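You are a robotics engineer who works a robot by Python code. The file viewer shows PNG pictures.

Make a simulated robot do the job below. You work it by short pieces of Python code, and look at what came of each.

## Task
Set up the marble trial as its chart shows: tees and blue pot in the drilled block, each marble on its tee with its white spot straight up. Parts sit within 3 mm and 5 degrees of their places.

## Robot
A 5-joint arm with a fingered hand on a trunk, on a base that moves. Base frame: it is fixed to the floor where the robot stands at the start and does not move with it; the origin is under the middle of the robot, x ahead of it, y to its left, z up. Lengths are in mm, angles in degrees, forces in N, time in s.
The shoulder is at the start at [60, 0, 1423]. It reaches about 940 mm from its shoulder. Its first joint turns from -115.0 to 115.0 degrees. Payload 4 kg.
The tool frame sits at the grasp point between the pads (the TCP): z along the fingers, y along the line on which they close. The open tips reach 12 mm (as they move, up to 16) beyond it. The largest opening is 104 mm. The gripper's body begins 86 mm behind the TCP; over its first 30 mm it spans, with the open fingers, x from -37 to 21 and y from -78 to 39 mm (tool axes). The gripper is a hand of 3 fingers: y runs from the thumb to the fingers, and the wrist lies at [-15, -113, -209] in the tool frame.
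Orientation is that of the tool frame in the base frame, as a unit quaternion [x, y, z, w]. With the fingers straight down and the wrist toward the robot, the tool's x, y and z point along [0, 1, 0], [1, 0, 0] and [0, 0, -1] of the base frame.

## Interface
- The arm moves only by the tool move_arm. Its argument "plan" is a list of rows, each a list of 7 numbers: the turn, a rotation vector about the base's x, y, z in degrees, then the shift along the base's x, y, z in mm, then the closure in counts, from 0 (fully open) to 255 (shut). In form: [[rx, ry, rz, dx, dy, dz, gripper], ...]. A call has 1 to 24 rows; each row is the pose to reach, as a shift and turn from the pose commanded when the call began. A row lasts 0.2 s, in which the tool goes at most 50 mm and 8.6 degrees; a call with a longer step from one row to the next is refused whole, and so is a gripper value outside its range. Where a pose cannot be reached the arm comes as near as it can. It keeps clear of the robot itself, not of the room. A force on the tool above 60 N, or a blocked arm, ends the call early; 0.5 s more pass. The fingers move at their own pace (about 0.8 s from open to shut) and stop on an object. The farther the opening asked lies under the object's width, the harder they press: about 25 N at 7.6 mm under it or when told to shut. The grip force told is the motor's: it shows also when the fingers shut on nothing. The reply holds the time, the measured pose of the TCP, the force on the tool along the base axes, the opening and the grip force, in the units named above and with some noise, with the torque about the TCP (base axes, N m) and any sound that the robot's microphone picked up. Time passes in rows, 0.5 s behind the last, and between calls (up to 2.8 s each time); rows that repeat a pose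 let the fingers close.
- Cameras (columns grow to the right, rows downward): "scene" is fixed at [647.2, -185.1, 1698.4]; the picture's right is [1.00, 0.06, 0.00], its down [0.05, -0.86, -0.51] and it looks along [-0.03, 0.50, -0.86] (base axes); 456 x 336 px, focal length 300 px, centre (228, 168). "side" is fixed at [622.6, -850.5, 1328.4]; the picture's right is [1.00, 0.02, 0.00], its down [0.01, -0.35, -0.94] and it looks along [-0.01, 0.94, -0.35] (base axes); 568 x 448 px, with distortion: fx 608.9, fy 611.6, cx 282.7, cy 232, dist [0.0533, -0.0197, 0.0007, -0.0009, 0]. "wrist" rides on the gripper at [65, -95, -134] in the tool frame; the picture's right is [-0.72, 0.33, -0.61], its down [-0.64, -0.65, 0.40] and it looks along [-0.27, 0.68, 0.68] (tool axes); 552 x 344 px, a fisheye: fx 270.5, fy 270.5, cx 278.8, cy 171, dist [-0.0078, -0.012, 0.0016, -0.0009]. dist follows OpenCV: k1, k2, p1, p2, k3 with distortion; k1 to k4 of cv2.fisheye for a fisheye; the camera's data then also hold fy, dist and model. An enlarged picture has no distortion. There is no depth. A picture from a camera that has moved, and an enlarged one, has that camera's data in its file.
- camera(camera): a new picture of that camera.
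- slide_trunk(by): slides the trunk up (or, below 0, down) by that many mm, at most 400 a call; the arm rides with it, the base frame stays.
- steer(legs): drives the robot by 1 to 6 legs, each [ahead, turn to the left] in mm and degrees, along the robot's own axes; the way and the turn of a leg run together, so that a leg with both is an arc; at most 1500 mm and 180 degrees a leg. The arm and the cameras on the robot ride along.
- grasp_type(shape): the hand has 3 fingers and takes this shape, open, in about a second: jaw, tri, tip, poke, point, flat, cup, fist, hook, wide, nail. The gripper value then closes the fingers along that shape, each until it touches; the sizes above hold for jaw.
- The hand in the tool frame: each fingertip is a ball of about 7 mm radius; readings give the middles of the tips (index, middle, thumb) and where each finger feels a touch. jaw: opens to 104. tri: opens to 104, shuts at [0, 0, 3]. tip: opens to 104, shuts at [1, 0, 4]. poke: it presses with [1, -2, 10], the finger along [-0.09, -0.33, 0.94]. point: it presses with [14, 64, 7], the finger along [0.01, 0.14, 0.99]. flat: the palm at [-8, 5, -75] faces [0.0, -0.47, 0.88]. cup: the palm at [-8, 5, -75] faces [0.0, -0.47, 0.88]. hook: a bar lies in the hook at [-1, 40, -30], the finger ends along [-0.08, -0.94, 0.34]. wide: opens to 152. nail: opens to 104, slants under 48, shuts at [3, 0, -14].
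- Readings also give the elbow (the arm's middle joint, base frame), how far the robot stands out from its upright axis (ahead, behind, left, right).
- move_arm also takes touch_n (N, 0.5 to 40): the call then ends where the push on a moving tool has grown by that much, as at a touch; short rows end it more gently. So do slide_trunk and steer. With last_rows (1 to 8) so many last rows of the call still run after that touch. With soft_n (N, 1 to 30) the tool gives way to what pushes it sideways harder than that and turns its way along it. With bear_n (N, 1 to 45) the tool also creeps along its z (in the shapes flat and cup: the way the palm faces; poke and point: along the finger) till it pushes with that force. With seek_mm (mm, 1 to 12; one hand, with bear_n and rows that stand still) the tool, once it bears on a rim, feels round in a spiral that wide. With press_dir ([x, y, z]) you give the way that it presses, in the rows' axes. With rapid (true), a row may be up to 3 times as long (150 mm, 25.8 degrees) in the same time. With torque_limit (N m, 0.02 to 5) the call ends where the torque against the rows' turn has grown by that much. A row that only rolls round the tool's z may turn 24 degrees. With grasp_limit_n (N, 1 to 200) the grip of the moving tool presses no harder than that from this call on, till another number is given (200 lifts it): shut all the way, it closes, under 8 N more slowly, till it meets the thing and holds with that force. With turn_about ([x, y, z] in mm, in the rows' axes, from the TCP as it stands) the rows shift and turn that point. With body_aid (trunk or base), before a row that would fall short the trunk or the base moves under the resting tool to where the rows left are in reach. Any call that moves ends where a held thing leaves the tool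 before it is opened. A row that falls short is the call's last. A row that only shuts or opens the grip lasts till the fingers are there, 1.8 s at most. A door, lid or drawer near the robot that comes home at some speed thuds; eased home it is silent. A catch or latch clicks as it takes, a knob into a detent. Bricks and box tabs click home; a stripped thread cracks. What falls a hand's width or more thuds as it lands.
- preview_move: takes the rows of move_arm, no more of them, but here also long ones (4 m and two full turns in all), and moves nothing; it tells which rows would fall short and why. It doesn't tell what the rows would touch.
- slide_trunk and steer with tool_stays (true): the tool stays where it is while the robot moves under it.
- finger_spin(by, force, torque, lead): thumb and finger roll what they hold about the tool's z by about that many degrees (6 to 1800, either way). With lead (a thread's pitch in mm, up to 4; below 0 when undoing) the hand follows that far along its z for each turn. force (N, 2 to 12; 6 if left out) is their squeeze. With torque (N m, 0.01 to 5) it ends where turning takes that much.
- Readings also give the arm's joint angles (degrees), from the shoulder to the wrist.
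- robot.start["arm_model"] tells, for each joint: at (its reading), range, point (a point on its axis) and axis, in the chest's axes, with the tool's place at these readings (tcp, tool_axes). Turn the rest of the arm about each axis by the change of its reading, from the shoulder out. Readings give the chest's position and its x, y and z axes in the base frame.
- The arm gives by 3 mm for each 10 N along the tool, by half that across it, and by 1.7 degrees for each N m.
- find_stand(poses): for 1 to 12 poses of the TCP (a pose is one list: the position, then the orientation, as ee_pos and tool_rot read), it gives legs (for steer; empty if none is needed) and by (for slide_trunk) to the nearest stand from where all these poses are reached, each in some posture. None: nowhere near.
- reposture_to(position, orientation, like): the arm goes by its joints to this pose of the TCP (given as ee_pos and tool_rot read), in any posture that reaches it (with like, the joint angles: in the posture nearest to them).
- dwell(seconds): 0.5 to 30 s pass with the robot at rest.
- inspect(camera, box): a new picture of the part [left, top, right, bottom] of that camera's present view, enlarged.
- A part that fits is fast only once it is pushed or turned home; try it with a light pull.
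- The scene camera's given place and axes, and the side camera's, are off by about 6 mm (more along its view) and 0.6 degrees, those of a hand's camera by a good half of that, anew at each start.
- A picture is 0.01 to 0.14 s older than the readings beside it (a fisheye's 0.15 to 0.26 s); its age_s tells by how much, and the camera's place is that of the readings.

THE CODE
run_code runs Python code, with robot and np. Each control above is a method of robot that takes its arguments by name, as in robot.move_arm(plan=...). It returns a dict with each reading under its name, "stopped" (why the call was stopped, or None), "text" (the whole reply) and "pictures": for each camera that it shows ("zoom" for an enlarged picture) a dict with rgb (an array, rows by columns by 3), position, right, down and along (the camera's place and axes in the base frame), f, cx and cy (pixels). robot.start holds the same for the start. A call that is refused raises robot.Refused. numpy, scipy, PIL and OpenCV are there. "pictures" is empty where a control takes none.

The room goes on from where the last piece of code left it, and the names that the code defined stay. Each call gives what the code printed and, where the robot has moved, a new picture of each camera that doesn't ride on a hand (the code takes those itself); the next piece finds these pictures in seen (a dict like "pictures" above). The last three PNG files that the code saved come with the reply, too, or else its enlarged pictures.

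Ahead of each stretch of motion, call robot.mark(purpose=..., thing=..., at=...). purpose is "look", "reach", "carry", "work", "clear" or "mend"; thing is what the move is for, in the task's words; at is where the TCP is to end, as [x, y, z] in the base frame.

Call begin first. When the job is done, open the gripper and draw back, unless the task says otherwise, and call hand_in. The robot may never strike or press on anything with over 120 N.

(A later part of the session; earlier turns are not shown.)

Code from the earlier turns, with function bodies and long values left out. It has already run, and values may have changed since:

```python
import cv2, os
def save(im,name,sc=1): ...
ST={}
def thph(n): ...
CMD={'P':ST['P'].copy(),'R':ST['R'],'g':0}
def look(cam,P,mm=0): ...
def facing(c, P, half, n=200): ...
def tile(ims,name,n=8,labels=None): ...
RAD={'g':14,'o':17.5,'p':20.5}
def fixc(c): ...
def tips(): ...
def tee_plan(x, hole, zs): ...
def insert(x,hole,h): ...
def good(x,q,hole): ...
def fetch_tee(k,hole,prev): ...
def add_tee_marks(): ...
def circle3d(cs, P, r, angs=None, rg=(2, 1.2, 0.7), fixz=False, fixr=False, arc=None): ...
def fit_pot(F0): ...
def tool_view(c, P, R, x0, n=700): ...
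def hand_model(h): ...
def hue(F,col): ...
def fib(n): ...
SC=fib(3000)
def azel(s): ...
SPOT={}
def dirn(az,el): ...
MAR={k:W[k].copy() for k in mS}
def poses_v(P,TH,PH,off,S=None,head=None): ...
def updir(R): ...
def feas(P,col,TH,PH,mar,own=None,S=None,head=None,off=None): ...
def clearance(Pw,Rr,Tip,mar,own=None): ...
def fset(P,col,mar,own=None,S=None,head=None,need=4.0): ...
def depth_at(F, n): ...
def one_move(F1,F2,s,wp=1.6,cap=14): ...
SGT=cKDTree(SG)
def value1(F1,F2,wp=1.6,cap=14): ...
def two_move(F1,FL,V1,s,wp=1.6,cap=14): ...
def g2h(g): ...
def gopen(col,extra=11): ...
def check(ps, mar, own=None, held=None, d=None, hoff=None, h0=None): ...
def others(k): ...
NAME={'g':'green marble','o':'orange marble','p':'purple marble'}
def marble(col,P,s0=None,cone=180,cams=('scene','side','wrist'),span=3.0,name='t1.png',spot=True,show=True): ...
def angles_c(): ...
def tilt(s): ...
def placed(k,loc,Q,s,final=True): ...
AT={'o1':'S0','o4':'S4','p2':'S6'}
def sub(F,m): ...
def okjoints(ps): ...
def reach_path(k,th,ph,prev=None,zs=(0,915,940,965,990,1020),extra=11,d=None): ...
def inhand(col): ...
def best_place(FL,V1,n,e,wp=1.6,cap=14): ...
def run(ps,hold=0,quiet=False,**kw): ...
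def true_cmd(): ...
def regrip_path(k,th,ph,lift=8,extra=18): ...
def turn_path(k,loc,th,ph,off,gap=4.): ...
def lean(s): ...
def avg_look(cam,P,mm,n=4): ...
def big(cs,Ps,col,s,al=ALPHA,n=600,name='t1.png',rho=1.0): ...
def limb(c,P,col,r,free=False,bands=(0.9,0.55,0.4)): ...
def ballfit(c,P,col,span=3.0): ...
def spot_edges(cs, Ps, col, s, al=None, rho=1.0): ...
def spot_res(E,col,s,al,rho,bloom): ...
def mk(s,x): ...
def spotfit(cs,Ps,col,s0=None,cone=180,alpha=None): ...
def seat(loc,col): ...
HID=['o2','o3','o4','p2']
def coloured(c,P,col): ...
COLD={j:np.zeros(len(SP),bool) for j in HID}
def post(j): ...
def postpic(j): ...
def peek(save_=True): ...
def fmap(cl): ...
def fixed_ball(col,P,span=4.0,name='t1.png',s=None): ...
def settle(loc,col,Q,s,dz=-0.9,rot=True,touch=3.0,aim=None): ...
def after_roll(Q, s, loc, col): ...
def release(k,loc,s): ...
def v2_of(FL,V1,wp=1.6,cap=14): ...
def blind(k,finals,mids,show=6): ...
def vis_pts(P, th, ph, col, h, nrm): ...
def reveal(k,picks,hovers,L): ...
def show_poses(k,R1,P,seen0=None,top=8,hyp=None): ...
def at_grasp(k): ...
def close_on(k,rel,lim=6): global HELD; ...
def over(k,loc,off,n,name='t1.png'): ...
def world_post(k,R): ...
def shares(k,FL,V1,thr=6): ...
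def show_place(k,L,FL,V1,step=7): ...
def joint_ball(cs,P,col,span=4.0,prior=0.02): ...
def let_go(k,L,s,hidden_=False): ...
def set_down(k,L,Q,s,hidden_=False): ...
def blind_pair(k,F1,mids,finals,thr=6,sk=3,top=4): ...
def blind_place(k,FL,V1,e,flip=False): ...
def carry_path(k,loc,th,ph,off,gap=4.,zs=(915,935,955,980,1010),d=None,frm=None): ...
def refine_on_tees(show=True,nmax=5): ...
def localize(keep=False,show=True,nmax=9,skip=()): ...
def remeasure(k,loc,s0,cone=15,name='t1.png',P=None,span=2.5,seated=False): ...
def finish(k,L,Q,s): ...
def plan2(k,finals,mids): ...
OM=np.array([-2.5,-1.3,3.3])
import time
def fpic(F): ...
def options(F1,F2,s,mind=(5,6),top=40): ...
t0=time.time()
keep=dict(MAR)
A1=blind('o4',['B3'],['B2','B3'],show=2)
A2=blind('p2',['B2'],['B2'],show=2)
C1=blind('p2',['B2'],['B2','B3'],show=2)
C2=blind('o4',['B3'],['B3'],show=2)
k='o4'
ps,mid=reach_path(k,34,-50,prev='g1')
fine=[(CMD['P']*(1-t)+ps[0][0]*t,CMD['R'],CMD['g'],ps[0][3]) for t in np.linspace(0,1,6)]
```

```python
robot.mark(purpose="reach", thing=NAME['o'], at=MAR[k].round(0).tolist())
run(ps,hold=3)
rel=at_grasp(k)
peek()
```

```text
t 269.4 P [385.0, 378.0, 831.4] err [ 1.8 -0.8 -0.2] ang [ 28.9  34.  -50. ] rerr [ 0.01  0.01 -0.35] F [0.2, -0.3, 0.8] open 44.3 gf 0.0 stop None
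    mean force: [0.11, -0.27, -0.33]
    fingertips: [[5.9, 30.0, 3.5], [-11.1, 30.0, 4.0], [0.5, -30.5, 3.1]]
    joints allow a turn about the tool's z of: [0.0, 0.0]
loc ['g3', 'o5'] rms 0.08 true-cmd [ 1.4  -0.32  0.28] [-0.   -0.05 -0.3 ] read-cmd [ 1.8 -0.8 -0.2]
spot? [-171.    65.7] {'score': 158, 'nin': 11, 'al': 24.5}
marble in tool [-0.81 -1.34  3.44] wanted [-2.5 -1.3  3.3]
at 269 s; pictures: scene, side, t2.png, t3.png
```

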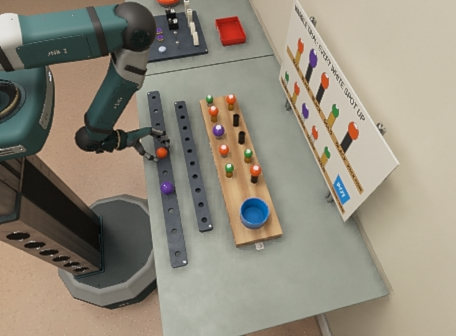

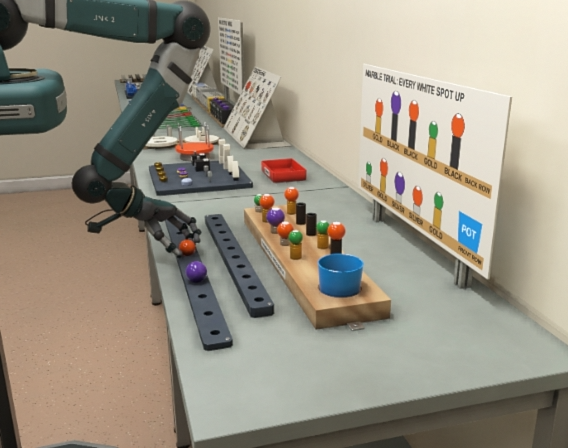

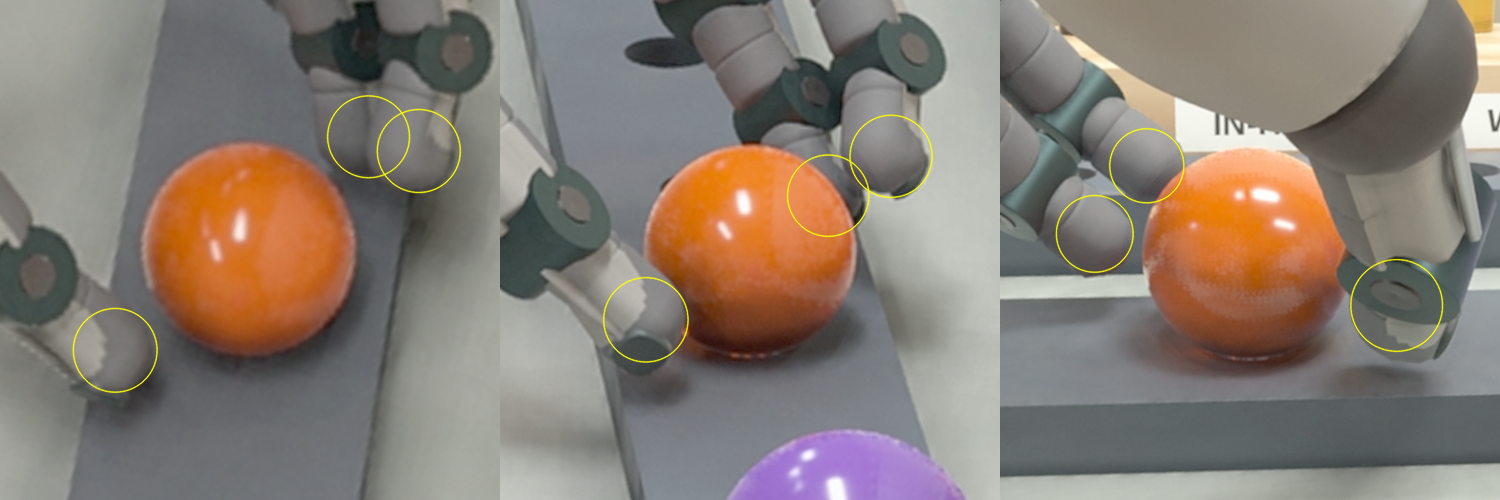

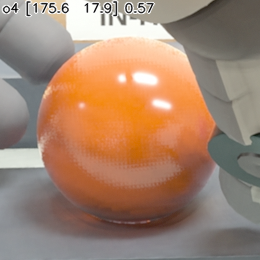

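```python
off,n=close_on(k,rel)
print(off,n)
V3=A1['VV']['B3','B3']
if n is None:
    print(blind_place(k,A1['FF']['B3'],V3,angles_c())); shares(k,A1['FF']['B3'],V3)
```

```text
t 271.0 P [384.9, 378.0, 831.5] err [ 1.7 -0.8 -0.1] ang [ 29.2  34.  -50. ] rerr [ 0.03 -0.   -0.1 ] F [-0.4, 0.1, -1.2] open 28.7 gf 5.6 stop None
    mean force: [-0.29, -0.09, 0.25]
    fingertips: [[5.4, 22.0, 4.4], [-10.9, 21.8, 3.5], [0.6, -21.6, 3.6]]
    touch: [[4.7, 17.7, 3.8], [-8.5, 16.7, 4.6], [-0.6, -16.8, 5.2]]
    joints allow a turn about the tool's z of: [0.0, 0.0]
o at [386.78 377.08 829.42] q [('scene', 0.51), ('side', 0.61), ('wrist', 0.5)] miss [0.14, 0.14, 0.18] spot [74.8 22.6] {'score': 4, 'nin': 0, 'al': 24.4}
in tool [-0.39 -0.63  3.83]
[-0.39154577 -0.63105715  3.83289566] None
blind place -2.0 56.0 dep 6.0 share 0.69 of 576
(-2.0, 56.0)
[(-2.0, 56.0, 0.69), (-2.0, 52.0, 0.68), (1.0, 60.0, 0.66), (1.0, 56.0, 0.66), (1.0, 64.0, 0.66)]
[(112.0, -132.0, 0.44), (112.0, -136.0, 0.42), (109.0, -132.0, 0.42), (112.0, -140.0, 0.41), (109.0, -136.0, 0.4)]
now 0.09027777777777778 576
at 271 s; pictures: scene, side, t1.png, t3.png
```

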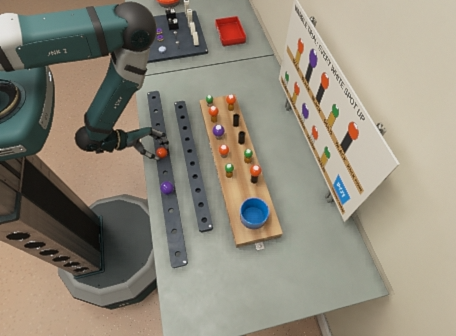

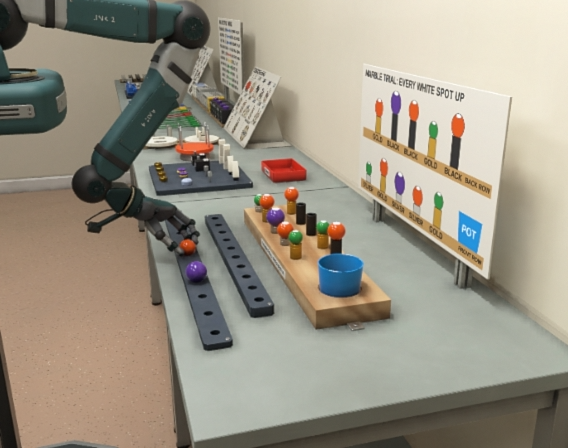

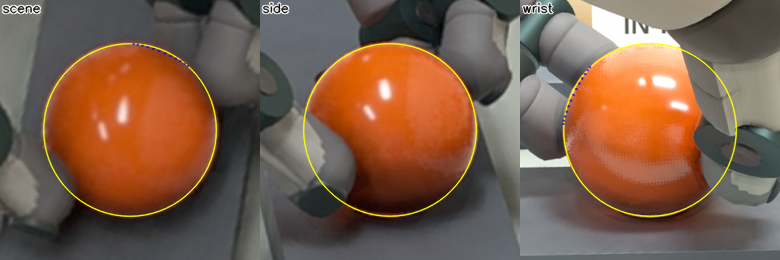

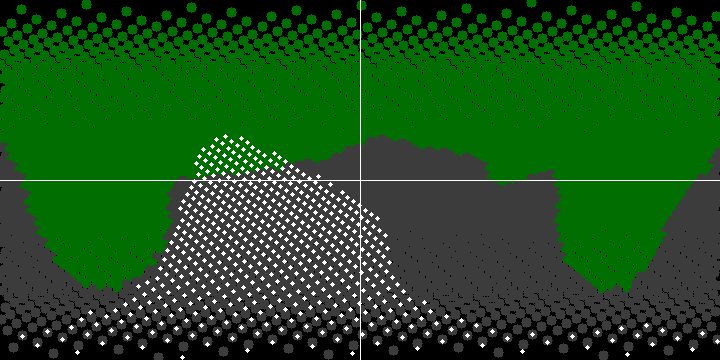

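```python
frm=AT.pop(k); L='B3'; DAVG=np.array([1.0,0,-0.9])
ps,cl=carry_path(k,L,0,55,off,frm=frm); print(len(ps))
```

```text
carry z 927 [ 5. 22. 25. 25. 25. 25. 25. 25. 25. 25. 25. 25. 22. 17. 12. 12. 16. 19. 14.  7.]
20
at 271 s; pictures: none, as the robot has not moved
```

```python
robot.mark(purpose="carry", thing=NAME['o'], at=seat(L,'o').round(0).tolist())
run(ps,hold=3)
Q,s=over(k,L,off,None)
```

```text
t 275.7 P [655.5, 428.7, 909.9] err [ 0.6 -0.6 -1. ] ang [14.9 -0.2 54.9] rerr [-0.03 -0.26 -0.  ] F [0.5, 0.4, -0.8] open 28.4 gf 5.9 stop None
    mean force: [-0.06, -0.13, -0.53]
    fingertips: [[5.4, 22.0, 4.4], [-10.9, 21.8, 3.5], [0.6, -21.6, 3.6]]
    touch: [[5.0, 16.3, 4.0], [-9.3, 16.9, 3.9], [-0.4, -17.0, 3.8]]
    joints allow a turn about the tool's z of: [0.0, 0.0]
    o4 on B3 off seat [-0.02  0.7   6.59] info 35.5 [74, 72, 125] miss [0.0, 0.0, 0.2] marks 8 
      tilt [  3.9 -50.2] azel [-85.   39.5] {'score': 177, 'nin': 11, 'al': 23.4} {}
      centre vs hand [0.3 0.3 0. ]
at 276 s; pictures: scene, side, t1.png, t2.png
```

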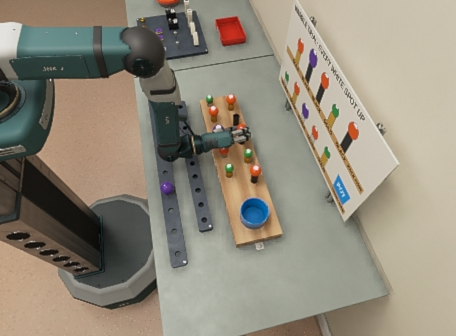

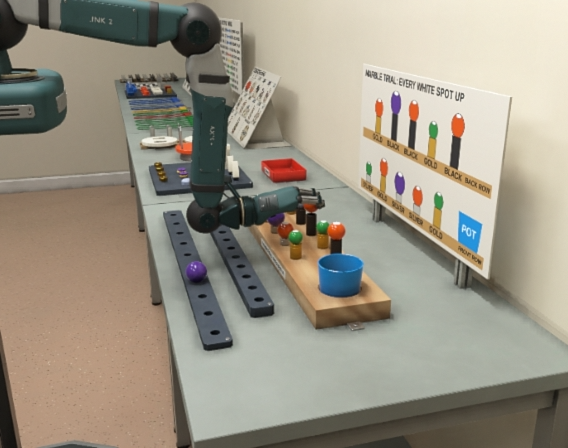

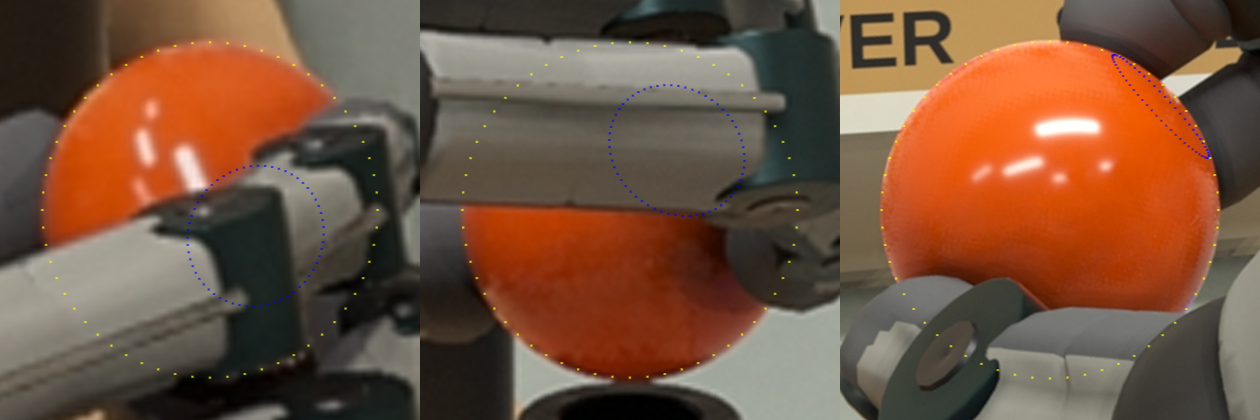

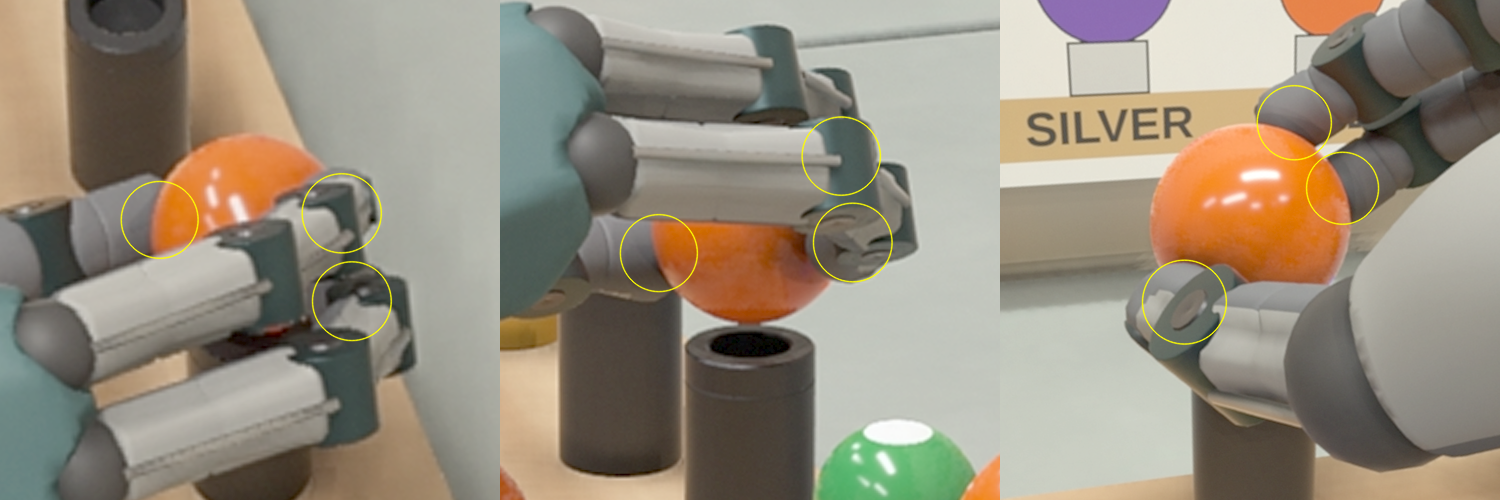

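```python
shares(k,A1['FF']['B3'],V3)
H=(ST['Rv']*ST['Rpick'].inv()).apply(SC[post(k)])
V0=A1['V0']; n_=ST['Rv'].inv().apply(H); print('direct share',(depth_at(A1['FF']['B3'],n_)[0]>4).mean())
```

```text
[(-2.0, 56.0, 0.52), (-2.0, 52.0, 0.51), (1.0, 60.0, 0.48), (1.0, 56.0, 0.47), (1.0, 64.0, 0.47)]
[(112.0, -132.0, 0.42), (109.0, -132.0, 0.39), (112.0, -136.0, 0.38), (109.0, -136.0, 0.37), (112.0, -140.0, 0.35)]
now 0.49193548387096775 372
direct share 0.0
at 276 s; pictures: t3.png
```

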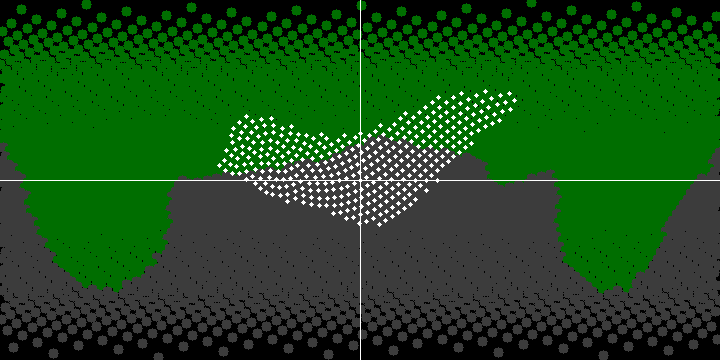

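```python
robot.mark(purpose="carry", thing=NAME['o'], at=seat(L,'o').round(0).tolist())
Q,s=set_down(k,L,Q,s,hidden_=True)
save(postpic(k),'t3.png')
```

```text
to 0.0 55.0 [6. 2.]
t 276.7 P [655.4, 427.9, 904.6] err [ 0.5 -0.7  0.9] ang [14.8 -0.2 54.9] rerr [-0.04 -0.2   0.01] F [0.3, 0.0, 1.4] open 28.4 gf 5.7 stop None
    mean force: [-0.23, -0.02, 1.03]
    fingertips: [[5.4, 22.0, 4.4], [-10.9, 21.8, 3.5], [0.5, -22.8, 3.2]]
    touch: [[5.3, 17.2, 4.1], [-8.5, 17.4, 3.9], [0.8, -17.5, 4.1]]
    joints allow a turn about the tool's z of: [0.0, 0.0]
    o4 on B3 off seat [-0.17 -0.23  0.35] info 26.9 [72, 56, 124] miss [0.0, 0.0, 0.1] marks 8 
      tilt [ 22.2 -39.6] azel [-59.4  42.2] {'score': 192, 'nin': 0, 'al': 24.4} {}
    o4 on B3 off seat [-0.29 -0.24  0.25] info 42.0 [75, 81, 164] miss [0.0, 0.3, 0.1] marks 8 
      tilt [ 20.2 -48.1] azel [-65.1  34.8] {'score': 122, 'nin': 13, 'al': 19.1} {}
at 278 s; pictures: scene, side, t1.png, t2.png, t3.png
```

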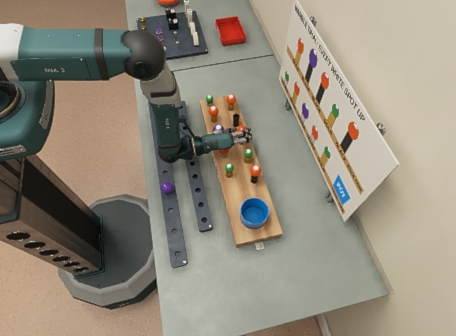

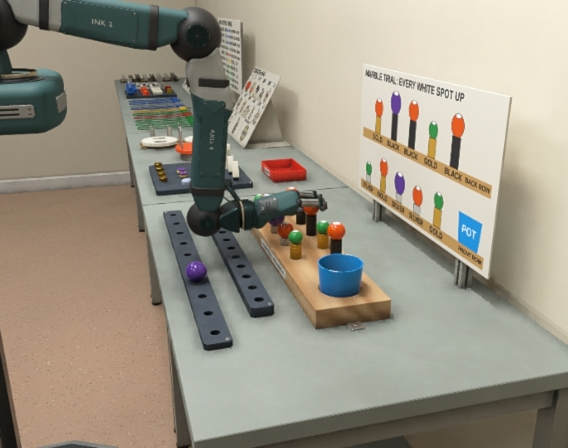

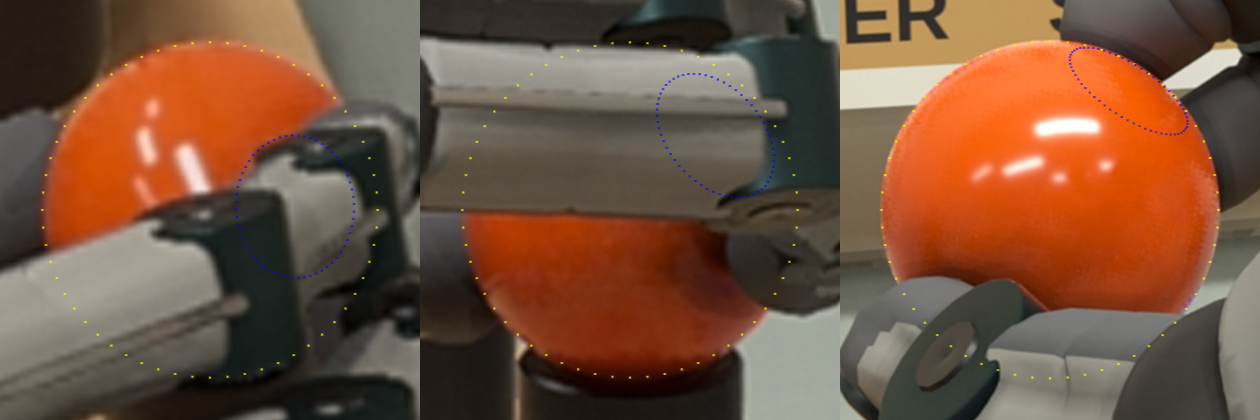

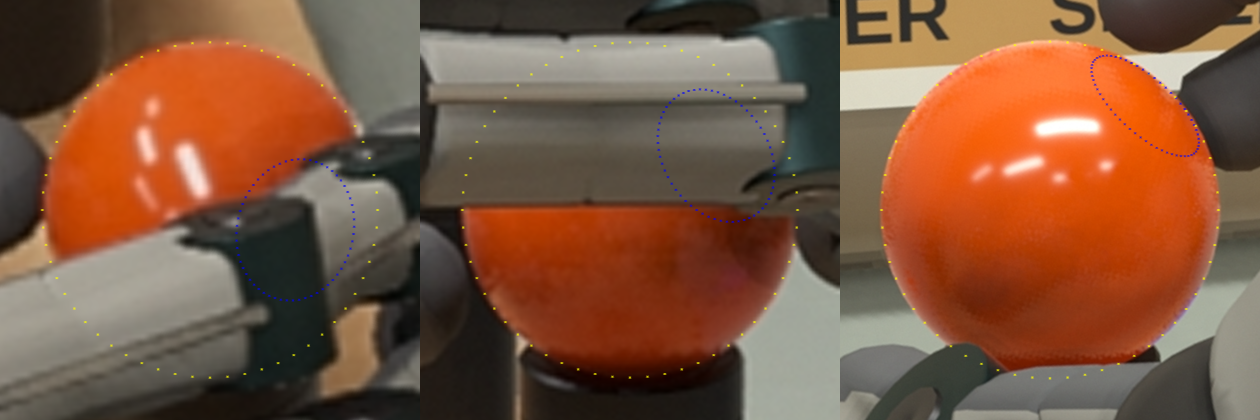

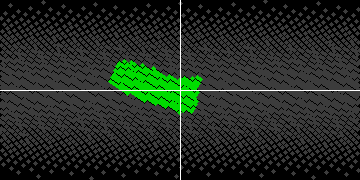

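```python
FB=fset(seat('B3','o'),'o',others(k),own='B3'); V3=value1(FB,FB)
H=SC[post(k)]; print(len(H))
G=sub(FB,(FB['dep']>=4)&(FB['th']<90)&(FB['th']>45))
res=[]
for i in range(len(G['th'])):
    n_=H@G['M'][i]; d2=depth_at(FB,n_)[0]
    # two grips: best set-down for each case
    FLs=sub(FB,(FB['dep']>=6)&(FB['th']<60)); s2=np.einsum('mij,hj->mhi',FLs['M'],n_[::3]); v=V3[SGT.query(s2.reshape(-1,3))[1]].reshape(s2.shape[:2])
    res.append(((d2>2).mean(),(d2>5).mean(),(v>7).mean(1).max(),G['th'][i],G['ph'][i],round(G['dep'][i],1),round(G['cl'][i],1)))
for r_ in sorted(res,reverse=True)[:14]: print(np.round(r_,2))
```

```text
205
[ 0.32  0.25  1.   82.    8.    4.5   5.5 ]
[ 0.32  0.23  1.   82.   12.    4.3   5.4 ]
[ 0.3   0.25  1.   82.    4.    4.6   5.6 ]
[ 0.29  0.21  1.   79.    8.    7.2   6.4 ]
[ 0.29  0.21  1.   79.   12.    7.    6.2 ]
[ 0.28  0.23  1.   82.    0.    4.8   5.7 ]
[ 0.28  0.22  1.   79.    4.    7.5   6.5 ]
[ 0.26  0.2   1.   79.   16.    6.5   6.1 ]
[ 0.25  0.21  1.   79.    0.    7.7   6.6 ]
[ 0.25  0.2   1.   76.    8.    9.9   7.3 ]
[ 0.25  0.21  1.   82.   -4.    4.6   5.6 ]
[ 0.25  0.2   1.   76.    4.   10.4   7.5 ]
[ 0.24  0.2   1.   76.   12.    9.4   7.1 ]
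[ 0.24  0.18  1.   76.   16.    8.8   6.9 ]
at 278 s; pictures: none, as the robot has not moved
```

```python
DAVG=np.array([0.4,0.3,-1.0])
ps,mid=regrip_path(k,80,8); print(len(ps),mid)
if mid>=6:
    robot.mark(purpose="reach", thing=NAME['o'], at=MAR[k].round(0).tolist())
    run(ps,hold=3)
    rel=at_grasp(k)
```

```text
regrip lift (8, 0) [ 9.  9. 12. 15. 19. 21. 22. 24. 25. 25. 25. 24. 21. 17. 14. 13. 12.] 
   own [4. 6. 6. 5. 5. 6. 6. 6. 7. 7. 8. 7. 6. 5. 4. 4. 4.]
17 7.0
t 282.0 P [661.2, 433.1, 904.2] err [ 1.8 -1.4 -2. ] ang [16.2 80.   7.3] rerr [-0.12 -0.05 -0.08] F [0.3, -0.3, 0.0] open 46.2 gf 0.0 stop None
    mean force: [0.05, -0.51, -0.21]
    fingertips: [[5.6, 30.5, 3.0], [-11.4, 30.2, 4.2], [-0.9, -30.8, 2.9]]
    joints allow a turn about the tool's z of: [0.0, 0.0]
loc ['o2', 'o3', 'p1', 'o1', 'g1', 'o5'] rms 0.24 true-cmd [ 0.62 -0.88 -0.65] [-0.13  0.15  0.01] read-cmd [ 1.8 -1.4 -2. ]
   tees ['B2', 'B3', 'F2', 'B1', 'F4'] edges 99 of 102 shift [-0.02 -0.05 -0.32  0.02 -0.05 -0.13] d [ 0.63 -0.97 -0.95]
wrist sees it [ 0.06  0.27 -0.08] q 0.55
spot? [-138.2   19.9] {'score': 13, 'nin': 0, 'al': 24.4}
marble in tool [-1.03 -1.58  2.06] wanted [-2.5 -1.3  3.3]
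at 282 s; pictures: scene, side, t2.png
```

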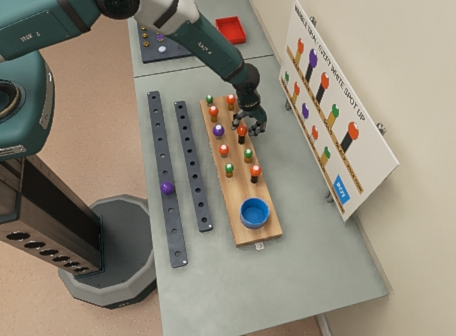

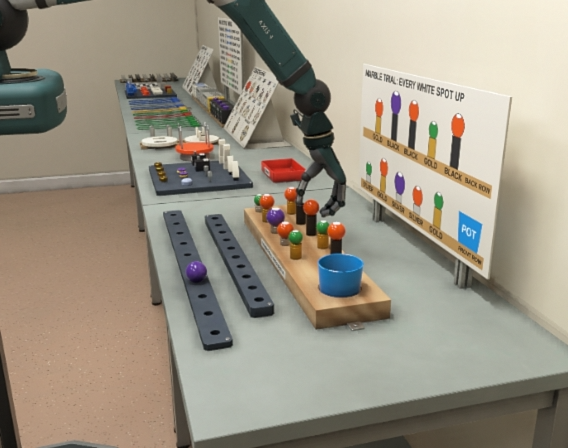

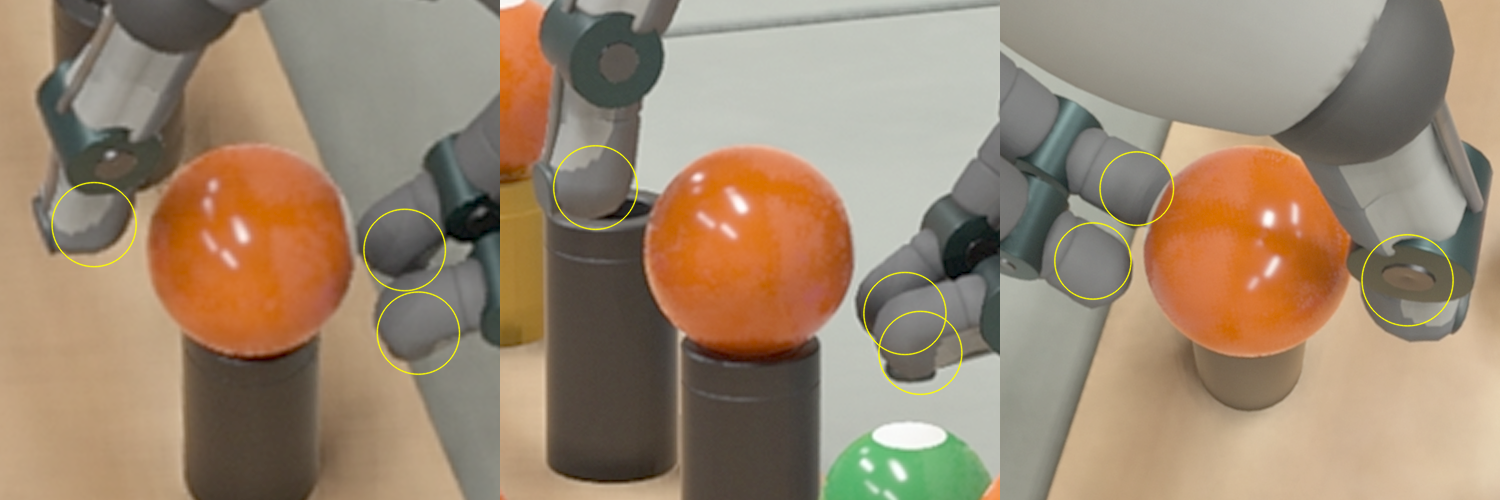

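```python
cs=[look(c,MAR[k],RAD['o']*2.6) for c in('scene','side','wrist')]
Ps=[]
for c in cs:
    f=ballfit(c,MAR[k],'o',2.0); C=fixc(c)['position']; Pi=C+(f[0]-C)*np.linalg.norm(MAR[k]-C)/np.linalg.norm(f[0]-C); Ps.append(Pi if f[1]>0.25 else MAR[k]); print(round(f[1],2),(Pi-MAR[k]).round(2))
    COLD[k]|=coloured(c,Ps[-1],'o')
tile([facing(fixc(c),P,RAD['o']*1.25,520)[0] for c,P in zip(cs,Ps)],'t1.png')
H=SC[post(k)]; print(len(H),np.array([azel(h) for h in H]).min(0),np.array([azel(h) for h in H]).max(0))
save(cv2.resize(postpic(k),None,fx=2,fy=2),'t3.png')
```

```text
0.66 [ 0.22 -0.2  -0.15]
0.77 [-0.09 -0.09 -0.3 ]
0.54 [ 0.05  0.21 -0.06]
62 [-15.1 -22.1] [30.9  6.4]
at 282 s; pictures: t1.png, t3.png
```

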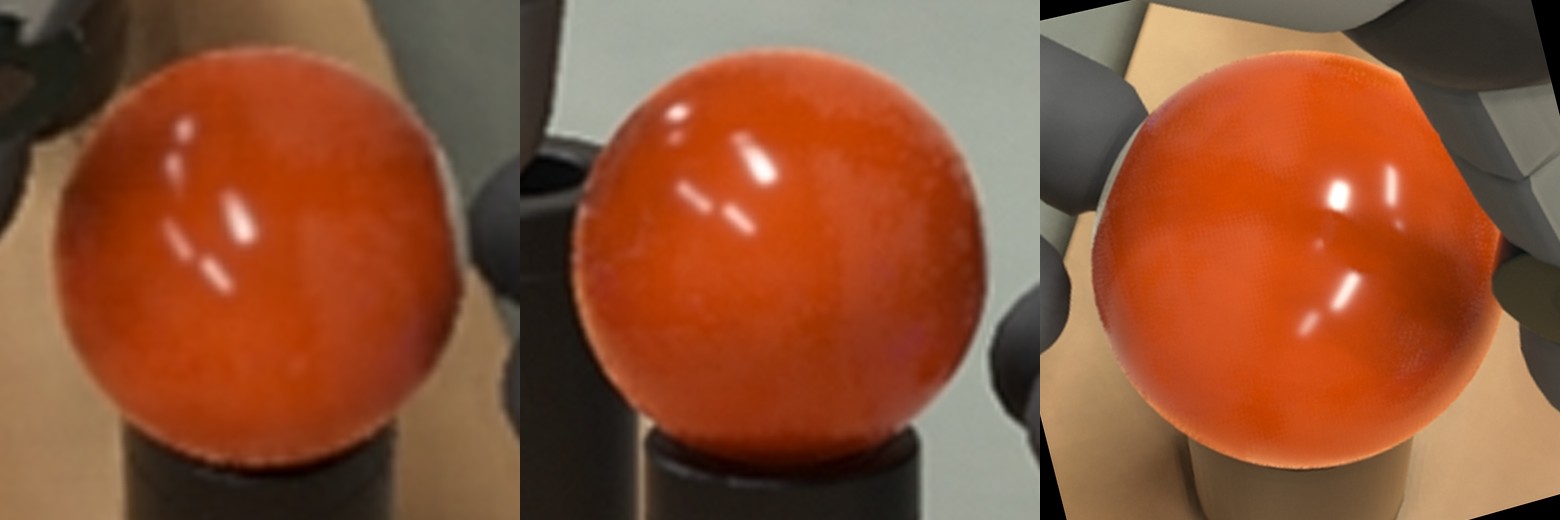

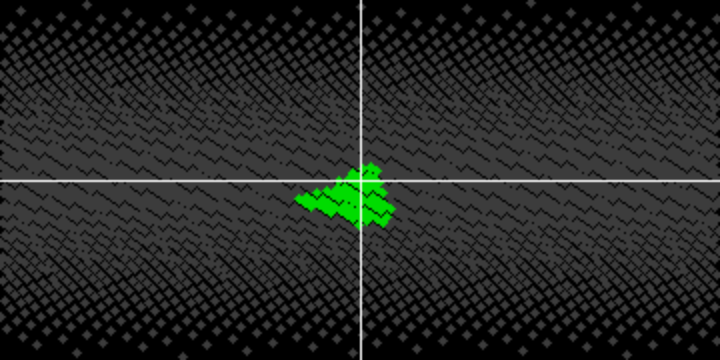

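```python
off,n=close_on(k,rel)
print(off,n)
s0=dirn(-4,4); n=ST['Rv'].inv().apply(s0); print(thph(n))
e=angles_c()
for a_,b_ in [(40,0),(34,0),(31,0),(28,0),(25,0),(34,8),(28,8),(28,-12)]:
    i=np.flatnonzero((FB['th']==a_)&(FB['ph']==b_)); s2=FB['M'][i[0]]@n; print(a_,b_,FB['dep'][i].round(1),azel(s2),one_move(FB,FB,s2))
```

```text
t 283.9 P [662.0, 434.7, 907.6] err [ 2.5 -1.1  0.2] ang [17.4 79.9  8.5] rerr [ 0.13 -0.11 -0.26] F [0.9, 0.1, -0.2] open 27.9 gf 5.9 stop None
    mean force: [0.02, -0.12, 0.08]
    fingertips: [[6.7, 18.9, 4.6], [-10.3, 22.3, 4.5], [0.1, -23.6, 3.3]]
    touch: [[3.8, 15.0, 4.7], [-9.2, 16.7, 3.9], [-0.7, -18.9, 2.9]]
    joints allow a turn about the tool's z of: [0.0, 0.0]
o at [656.9  431.03 904.1 ] q [('scene', 0.46), ('side', 0.6), ('wrist', 0.48)] miss [0.19, 0.18, 0.06] spot [-5.3  6.7] {'score': 18, 'nin': 31, 'al': 24.5, 'rim': [19, 4, 10], 'res': 0.05}
in tool [-3.68 -2.47  3.54]
[-3.67758572 -2.46716627  3.54007449] None
(-5.914742204080482, 3.8290589440612663)
40 0 [20.9] [ 6.  43.9] {'score': 14.4, 'pick': (67.0, 44.0), 'place': (21.1, 49.8), 'dep': (9.0, 21.2)}
34 0 [15.] [ 6.7 49.9] {'score': 14.5, 'pick': (58.0, 44.0), 'place': (18.1, 49.6), 'dep': (14.1, 19.2)}
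31 0 [12.] [ 7.1 52.9] {'score': 14.5, 'pick': (58.0, 44.0), 'place': (21.1, 49.6), 'dep': (14.1, 21.1)}
28 0 [9.] [ 7.5 55.9] {'score': 14.6, 'pick': (58.0, 40.0), 'place': (24.1, 45.5), 'dep': (15.5, 21.4)}
25 0 [6.] [ 8.1 58.9] {'score': 14.6, 'pick': (55.0, 40.0), 'place': (24.1, 45.4), 'dep': (17.7, 21.3)}
34 8 [15.] [-6.2 49.9] {'score': 14.4, 'pick': (61.0, 52.0), 'place': (20.9, 48.9), 'dep': (9.2, 20.8)}
28 8 [9.] [-7.2 55.8] {'score': 14.5, 'pick': (67.0, 44.0), 'place': (32.9, 40.2), 'dep': (9.0, 24.6)}
28 -12 [9.] [28.2 52.8] {'score': 14.6, 'pick': (52.0, 32.0), 'place': (17.6, 50.1), 'dep': (22.9, 19.2)}
at 284 s; pictures: scene, side, t1.png
```

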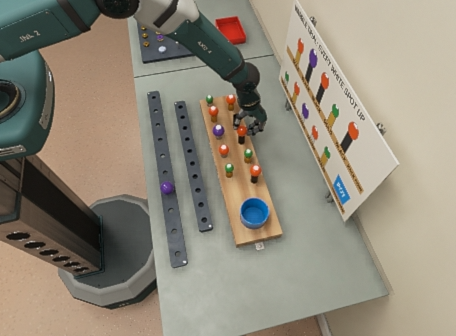

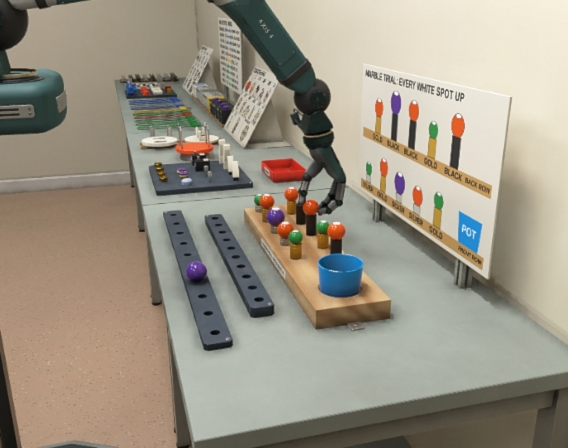

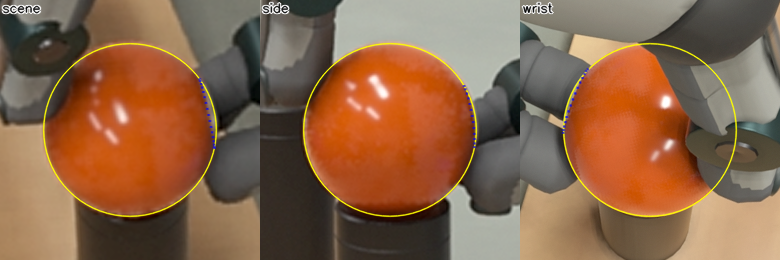

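```python
n=ST['Rv'].inv().apply(dirn(-5.3,6.7)); DAVG=np.array([0.6,0.1,-0.9])
ps,mid=turn_path(k,'B3',28,0,off); print(len(ps),mid)
if mid>=4:
    robot.mark(purpose="work", thing=NAME['o'], at=seat(L,'o').round(0).tolist())
    run(ps,hold=3)
    Q,s=over(k,L,off,n)
```

```text
turn (3, 0) [ 4.  7.  9.  9. 10. 10. 10. 10.  9.  9.  8.  7.]
12 5
t 287.0 P [657.9, 434.4, 913.4] err [ 1.  -1.5  0. ] ang [17.7 27.9  0.2] rerr [ 0.17 -0.01 -0.07] F [-0.3, -0.3, -0.1] open 28.9 gf 6.1 stop None
    mean force: [0.09, 0.22, -0.57]
    fingertips: [[6.3, 17.8, 3.4], [-10.8, 21.3, 3.9], [0.1, -23.6, 3.3]]
    touch: [[4.0, 13.1, 4.1], [-10.9, 16.2, 4.0], [-1.3, -18.1, 4.0]]
    joints allow a turn about the tool's z of: [0.0, 0.0]
    o4 on B3 off seat [ 1.06 -0.49  5.77] info 64.9 [130, 135, 112] miss [0.0, 0.0, 0.0] marks 16 
      tilt [32.7  0.9] azel [ 1.6 57.3] {'score': 256, 'nin': 83, 'al': 24.3, 'rim': [45, 29, 10], 'res': 0.06} {'scene': [32.8, 0.9], 'side': [31.9, 1.0]}
      expected [ 5.4 58.9] apart 2.5 centre vs hand [-0.4 -0.2 -0.4]
at 287 s; pictures: scene, side, t1.png, t2.png
```

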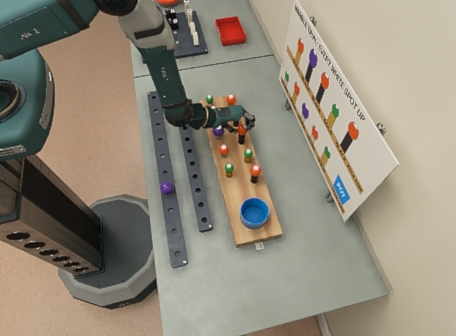

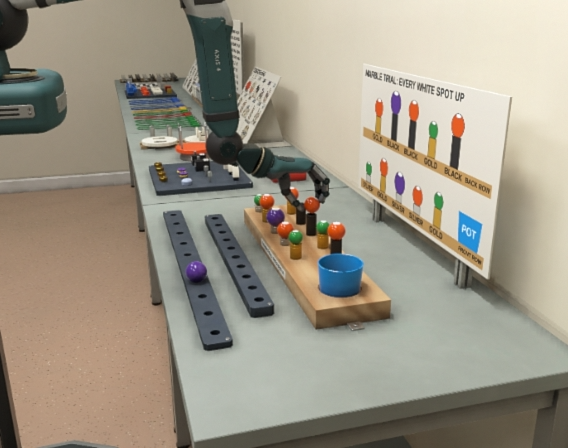

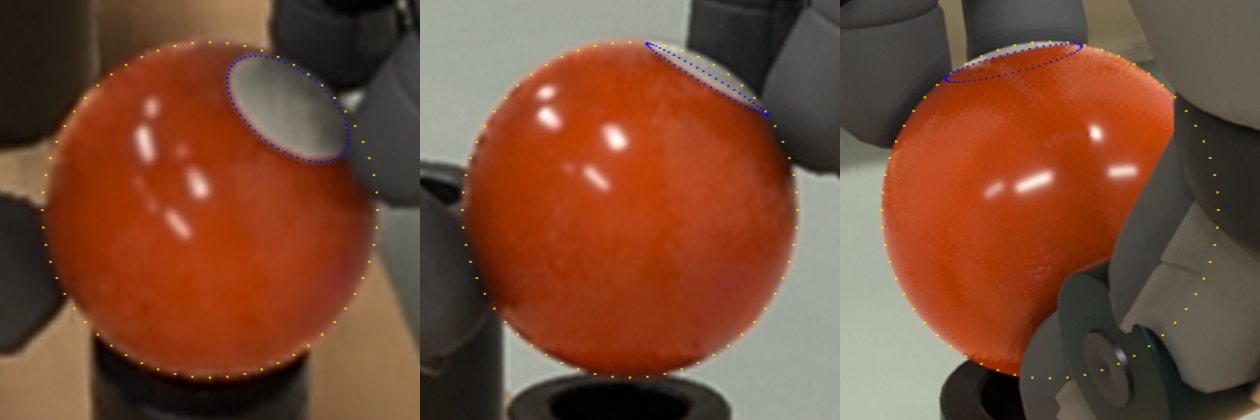

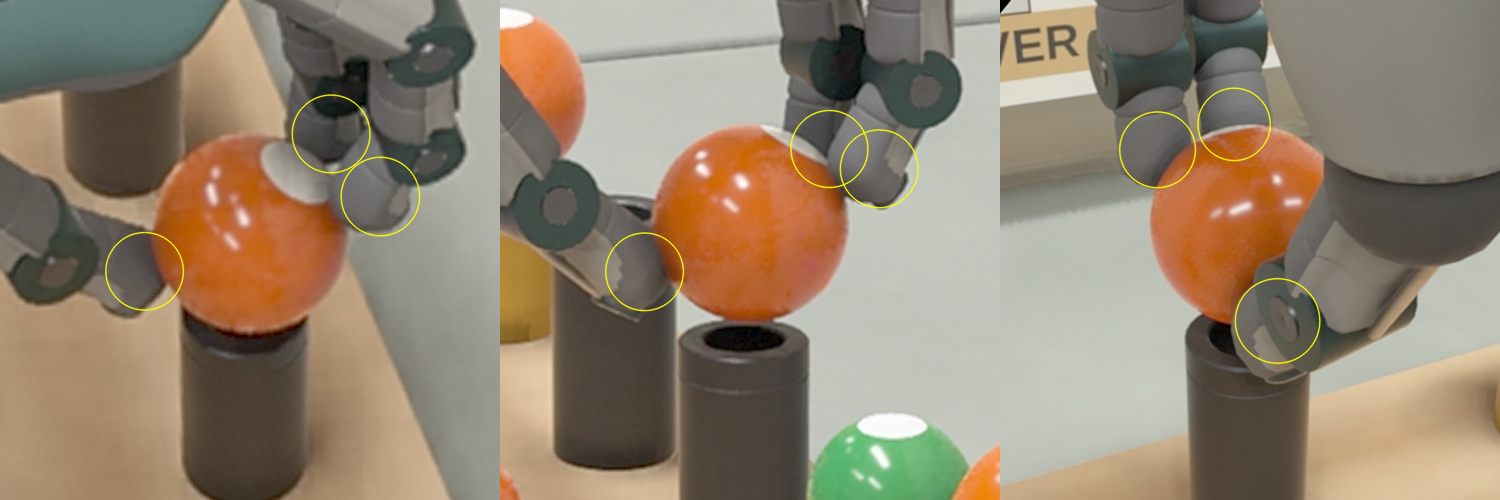

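```python
robot.mark(purpose="work", thing=NAME['o'], at=seat(L,'o').round(0).tolist())
Q,s=set_down(k,L,Q,s)
SPOT[k]=s.copy(); HID.remove(k)
for a_,b_ in [(61,0),(64,0),(61,-4),(64,-8)]:
    i=np.flatnonzero((FB['th']==a_)&(FB['ph']==b_))[0]; print(a_,b_,FB['dep'][i].round(1),np.round(depth_at(FB,(s@FB['M'][i])[None]),1).ravel())
ps,mid=regrip_path(k,62,-4); print(len(ps),mid)
```

```text
to 28.0 -0.0 [6. 2.]
t 288.0 P [657.4, 436.8, 907.4] err [1.5 0.4 0.4] ang [17.7 27.9  0.1] rerr [ 0.09 -0.12 -0.08] F [0.0, -0.9, 2.0] open 28.5 gf 5.9 stop None
    mean force: [-0.26, -0.33, 0.49]
    fingertips: [[6.1, 18.2, 4.1], [-10.8, 21.3, 3.9], [0.1, -23.6, 3.3]]
    touch: [[3.0, 14.4, 4.4], [-10.0, 16.0, 3.6], [-1.9, -17.5, 2.9]]
    joints allow a turn about the tool's z of: [0.0, 0.0]
    o4 on B3 off seat [0.2  0.55 0.05] info 62.4 [125, 140, 110] miss [0.1, 0.1, 0.0] marks 16 
      tilt [33.1  1.2] azel [ 2.2 56.8] {'score': 229, 'nin': 79, 'al': 24.2, 'rim': [45, 28, 9], 'res': 0.06} {'scene': [33.2, 1.2], 'side': [32.6, 1.3]}
    o4 on B3 off seat [-0.16 -0.03 -0.16] info 65.0 [133, 164, 125] miss [0.4, 0.0, 0.1] marks 15 
      tilt [32.   1.4] azel [ 2.7 58. ] {'score': 388, 'nin': 90, 'al': 24.5, 'rim': [56, 34, 12], 'res': 0.1} {'scene': [32.2, 1.6], 'side': [31.9, 0.6]}
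61 0 24.3 [10.  29.   1.2]
64 0 21.6 [12.9 32.   1.2]
61 -4 23.6 [10. 29. -3.]
64 -8 20.1 [12.9 32.  -7.1]
regrip lift (8, 0) [12. 16. 20. 23. 25. 24. 20. 18.] 
   own [2. 4. 4. 5. 6. 5. 3. 3.]
8 7.0
at 289 s; pictures: scene, side, t1.png, t2.png
```

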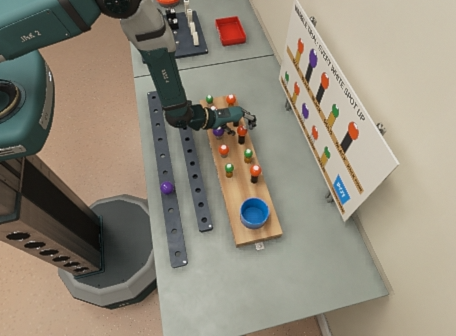

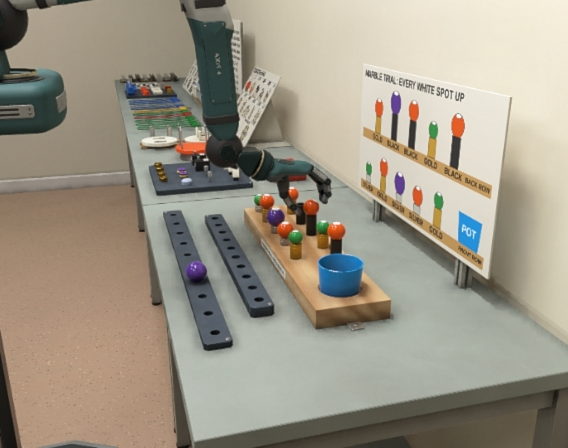

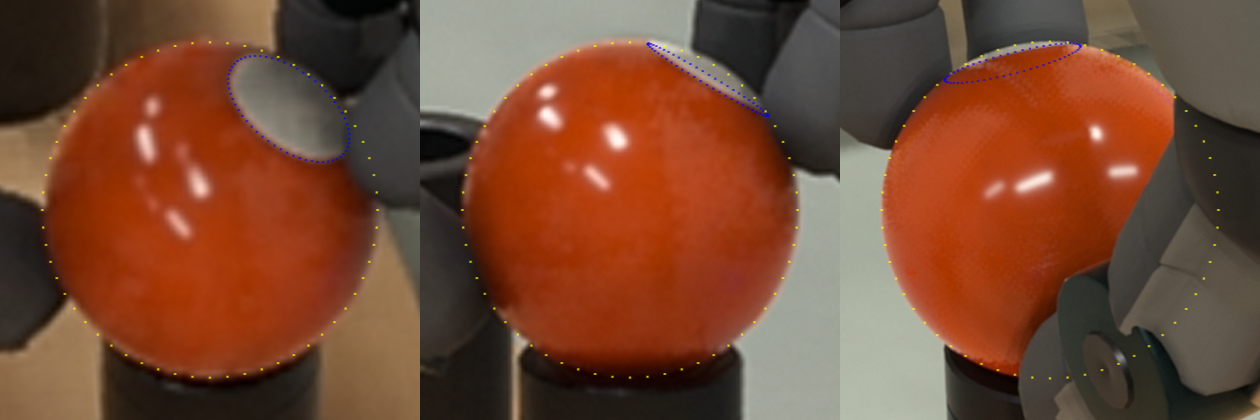

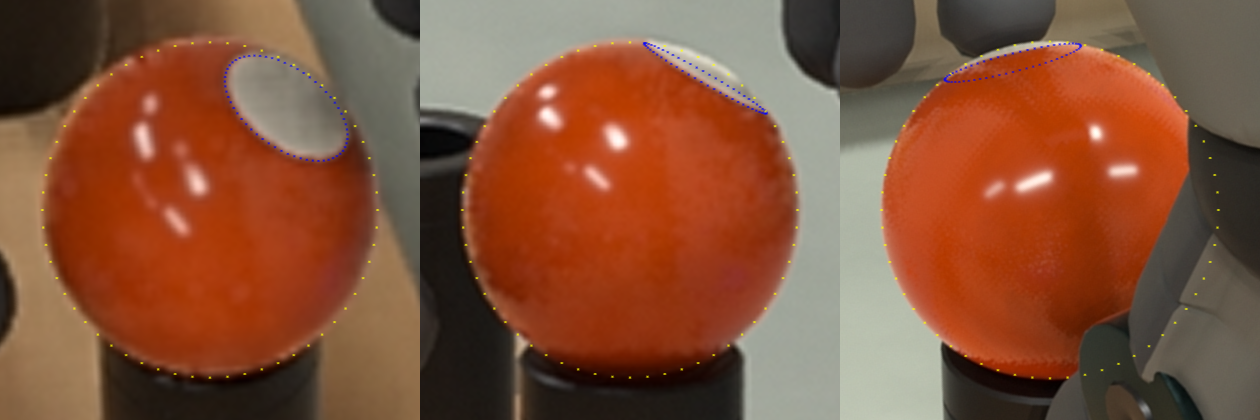

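```python
robot.mark(purpose="reach", thing=NAME['o'], at=MAR[k].round(0).tolist())
run(ps,hold=2)
rel=at_grasp(k)
if np.linalg.norm(rel-OM)<3.5:
    off,n=close_on(k,rel)
    th2,ph2=thph(n); print(th2,ph2,depth_at(FB,n[None]))
    ps,mid=turn_path(k,L,th2,ph2,off); print(len(ps),mid)
```

```text
t 291.1 P [657.8, 434.2, 906.9] err [ 0.5 -0.7 -0. ] ang [17.7 62.1 -4.1] rerr [-0.06  0.03 -0.02] F [-0.3, -0.2, 0.8] open 45.2 gf 0.1 stop None
    mean force: [0.05, -0.24, -0.29]
    fingertips: [[6.9, 28.7, 3.9], [-10.5, 29.6, 3.5], [-1.1, -31.3, 3.6]]
    joints allow a turn about the tool's z of: [0.0, 0.0]
loc ['o2', 'p1', 'TB2', 'o3', 'o5'] rms 0.14 true-cmd [ 0.58 -0.01  0.17] [-0.05  0.12 -0.03] read-cmd [ 0.5 -0.7 -0. ]
   tees ['B2', 'B3', 'B1', 'F4', 'F1'] edges 107 of 118 shift [-0.1   0.08 -0.49  0.02  0.01 -0.01] d [ 0.47  0.11 -0.35]
wrist sees it [-0.13 -0.07 -0.07] q 0.49
marble in tool [-2.77 -0.68  2.88] wanted [-2.5 -1.3  3.3]
t 292.6 P [657.8, 434.4, 907.1] err [ 0.5 -0.5  0.2] ang [17.8 62.1 -3.9] rerr [-0.    0.12 -0.12] F [-1.0, 0.3, 0.5] open 30.4 gf 6.1 stop None
    mean force: [0.15, 0.14, 0.3]
    fingertips: [[6.6, 19.7, 4.2], [-11.6, 21.8, 4.0], [0.0, -23.9, 2.8]]
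    touch: [[3.6, 15.5, 4.4], [-8.9, 16.1, 3.3], [-0.3, -19.8, 2.5]]
    joints allow a turn about the tool's z of: [0.0, 0.0]
o at [656.3  431.43 904.37] q [('scene', 0.3), ('side', 0.47), ('wrist', 0.37)] miss [0.22, 0.11, 0.18] spot [-2.9 59.8] {'score': 691, 'nin': 119, 'al': 24.1, 'rim': [61, 37, 50], 'res': 0.1}
turned 3.4
in tool [-3.32 -2.04  3.42]
31.889401462584555 -6.225926204411762 (array([12.86129088]), array([31.88940146]), array([-6.2259262]))
turn (3, 0) [ 3.  7.  9.  9. 10.  9.  9.  7.]
8 5
at 293 s; pictures: scene, side, t2.png, t1.png
```

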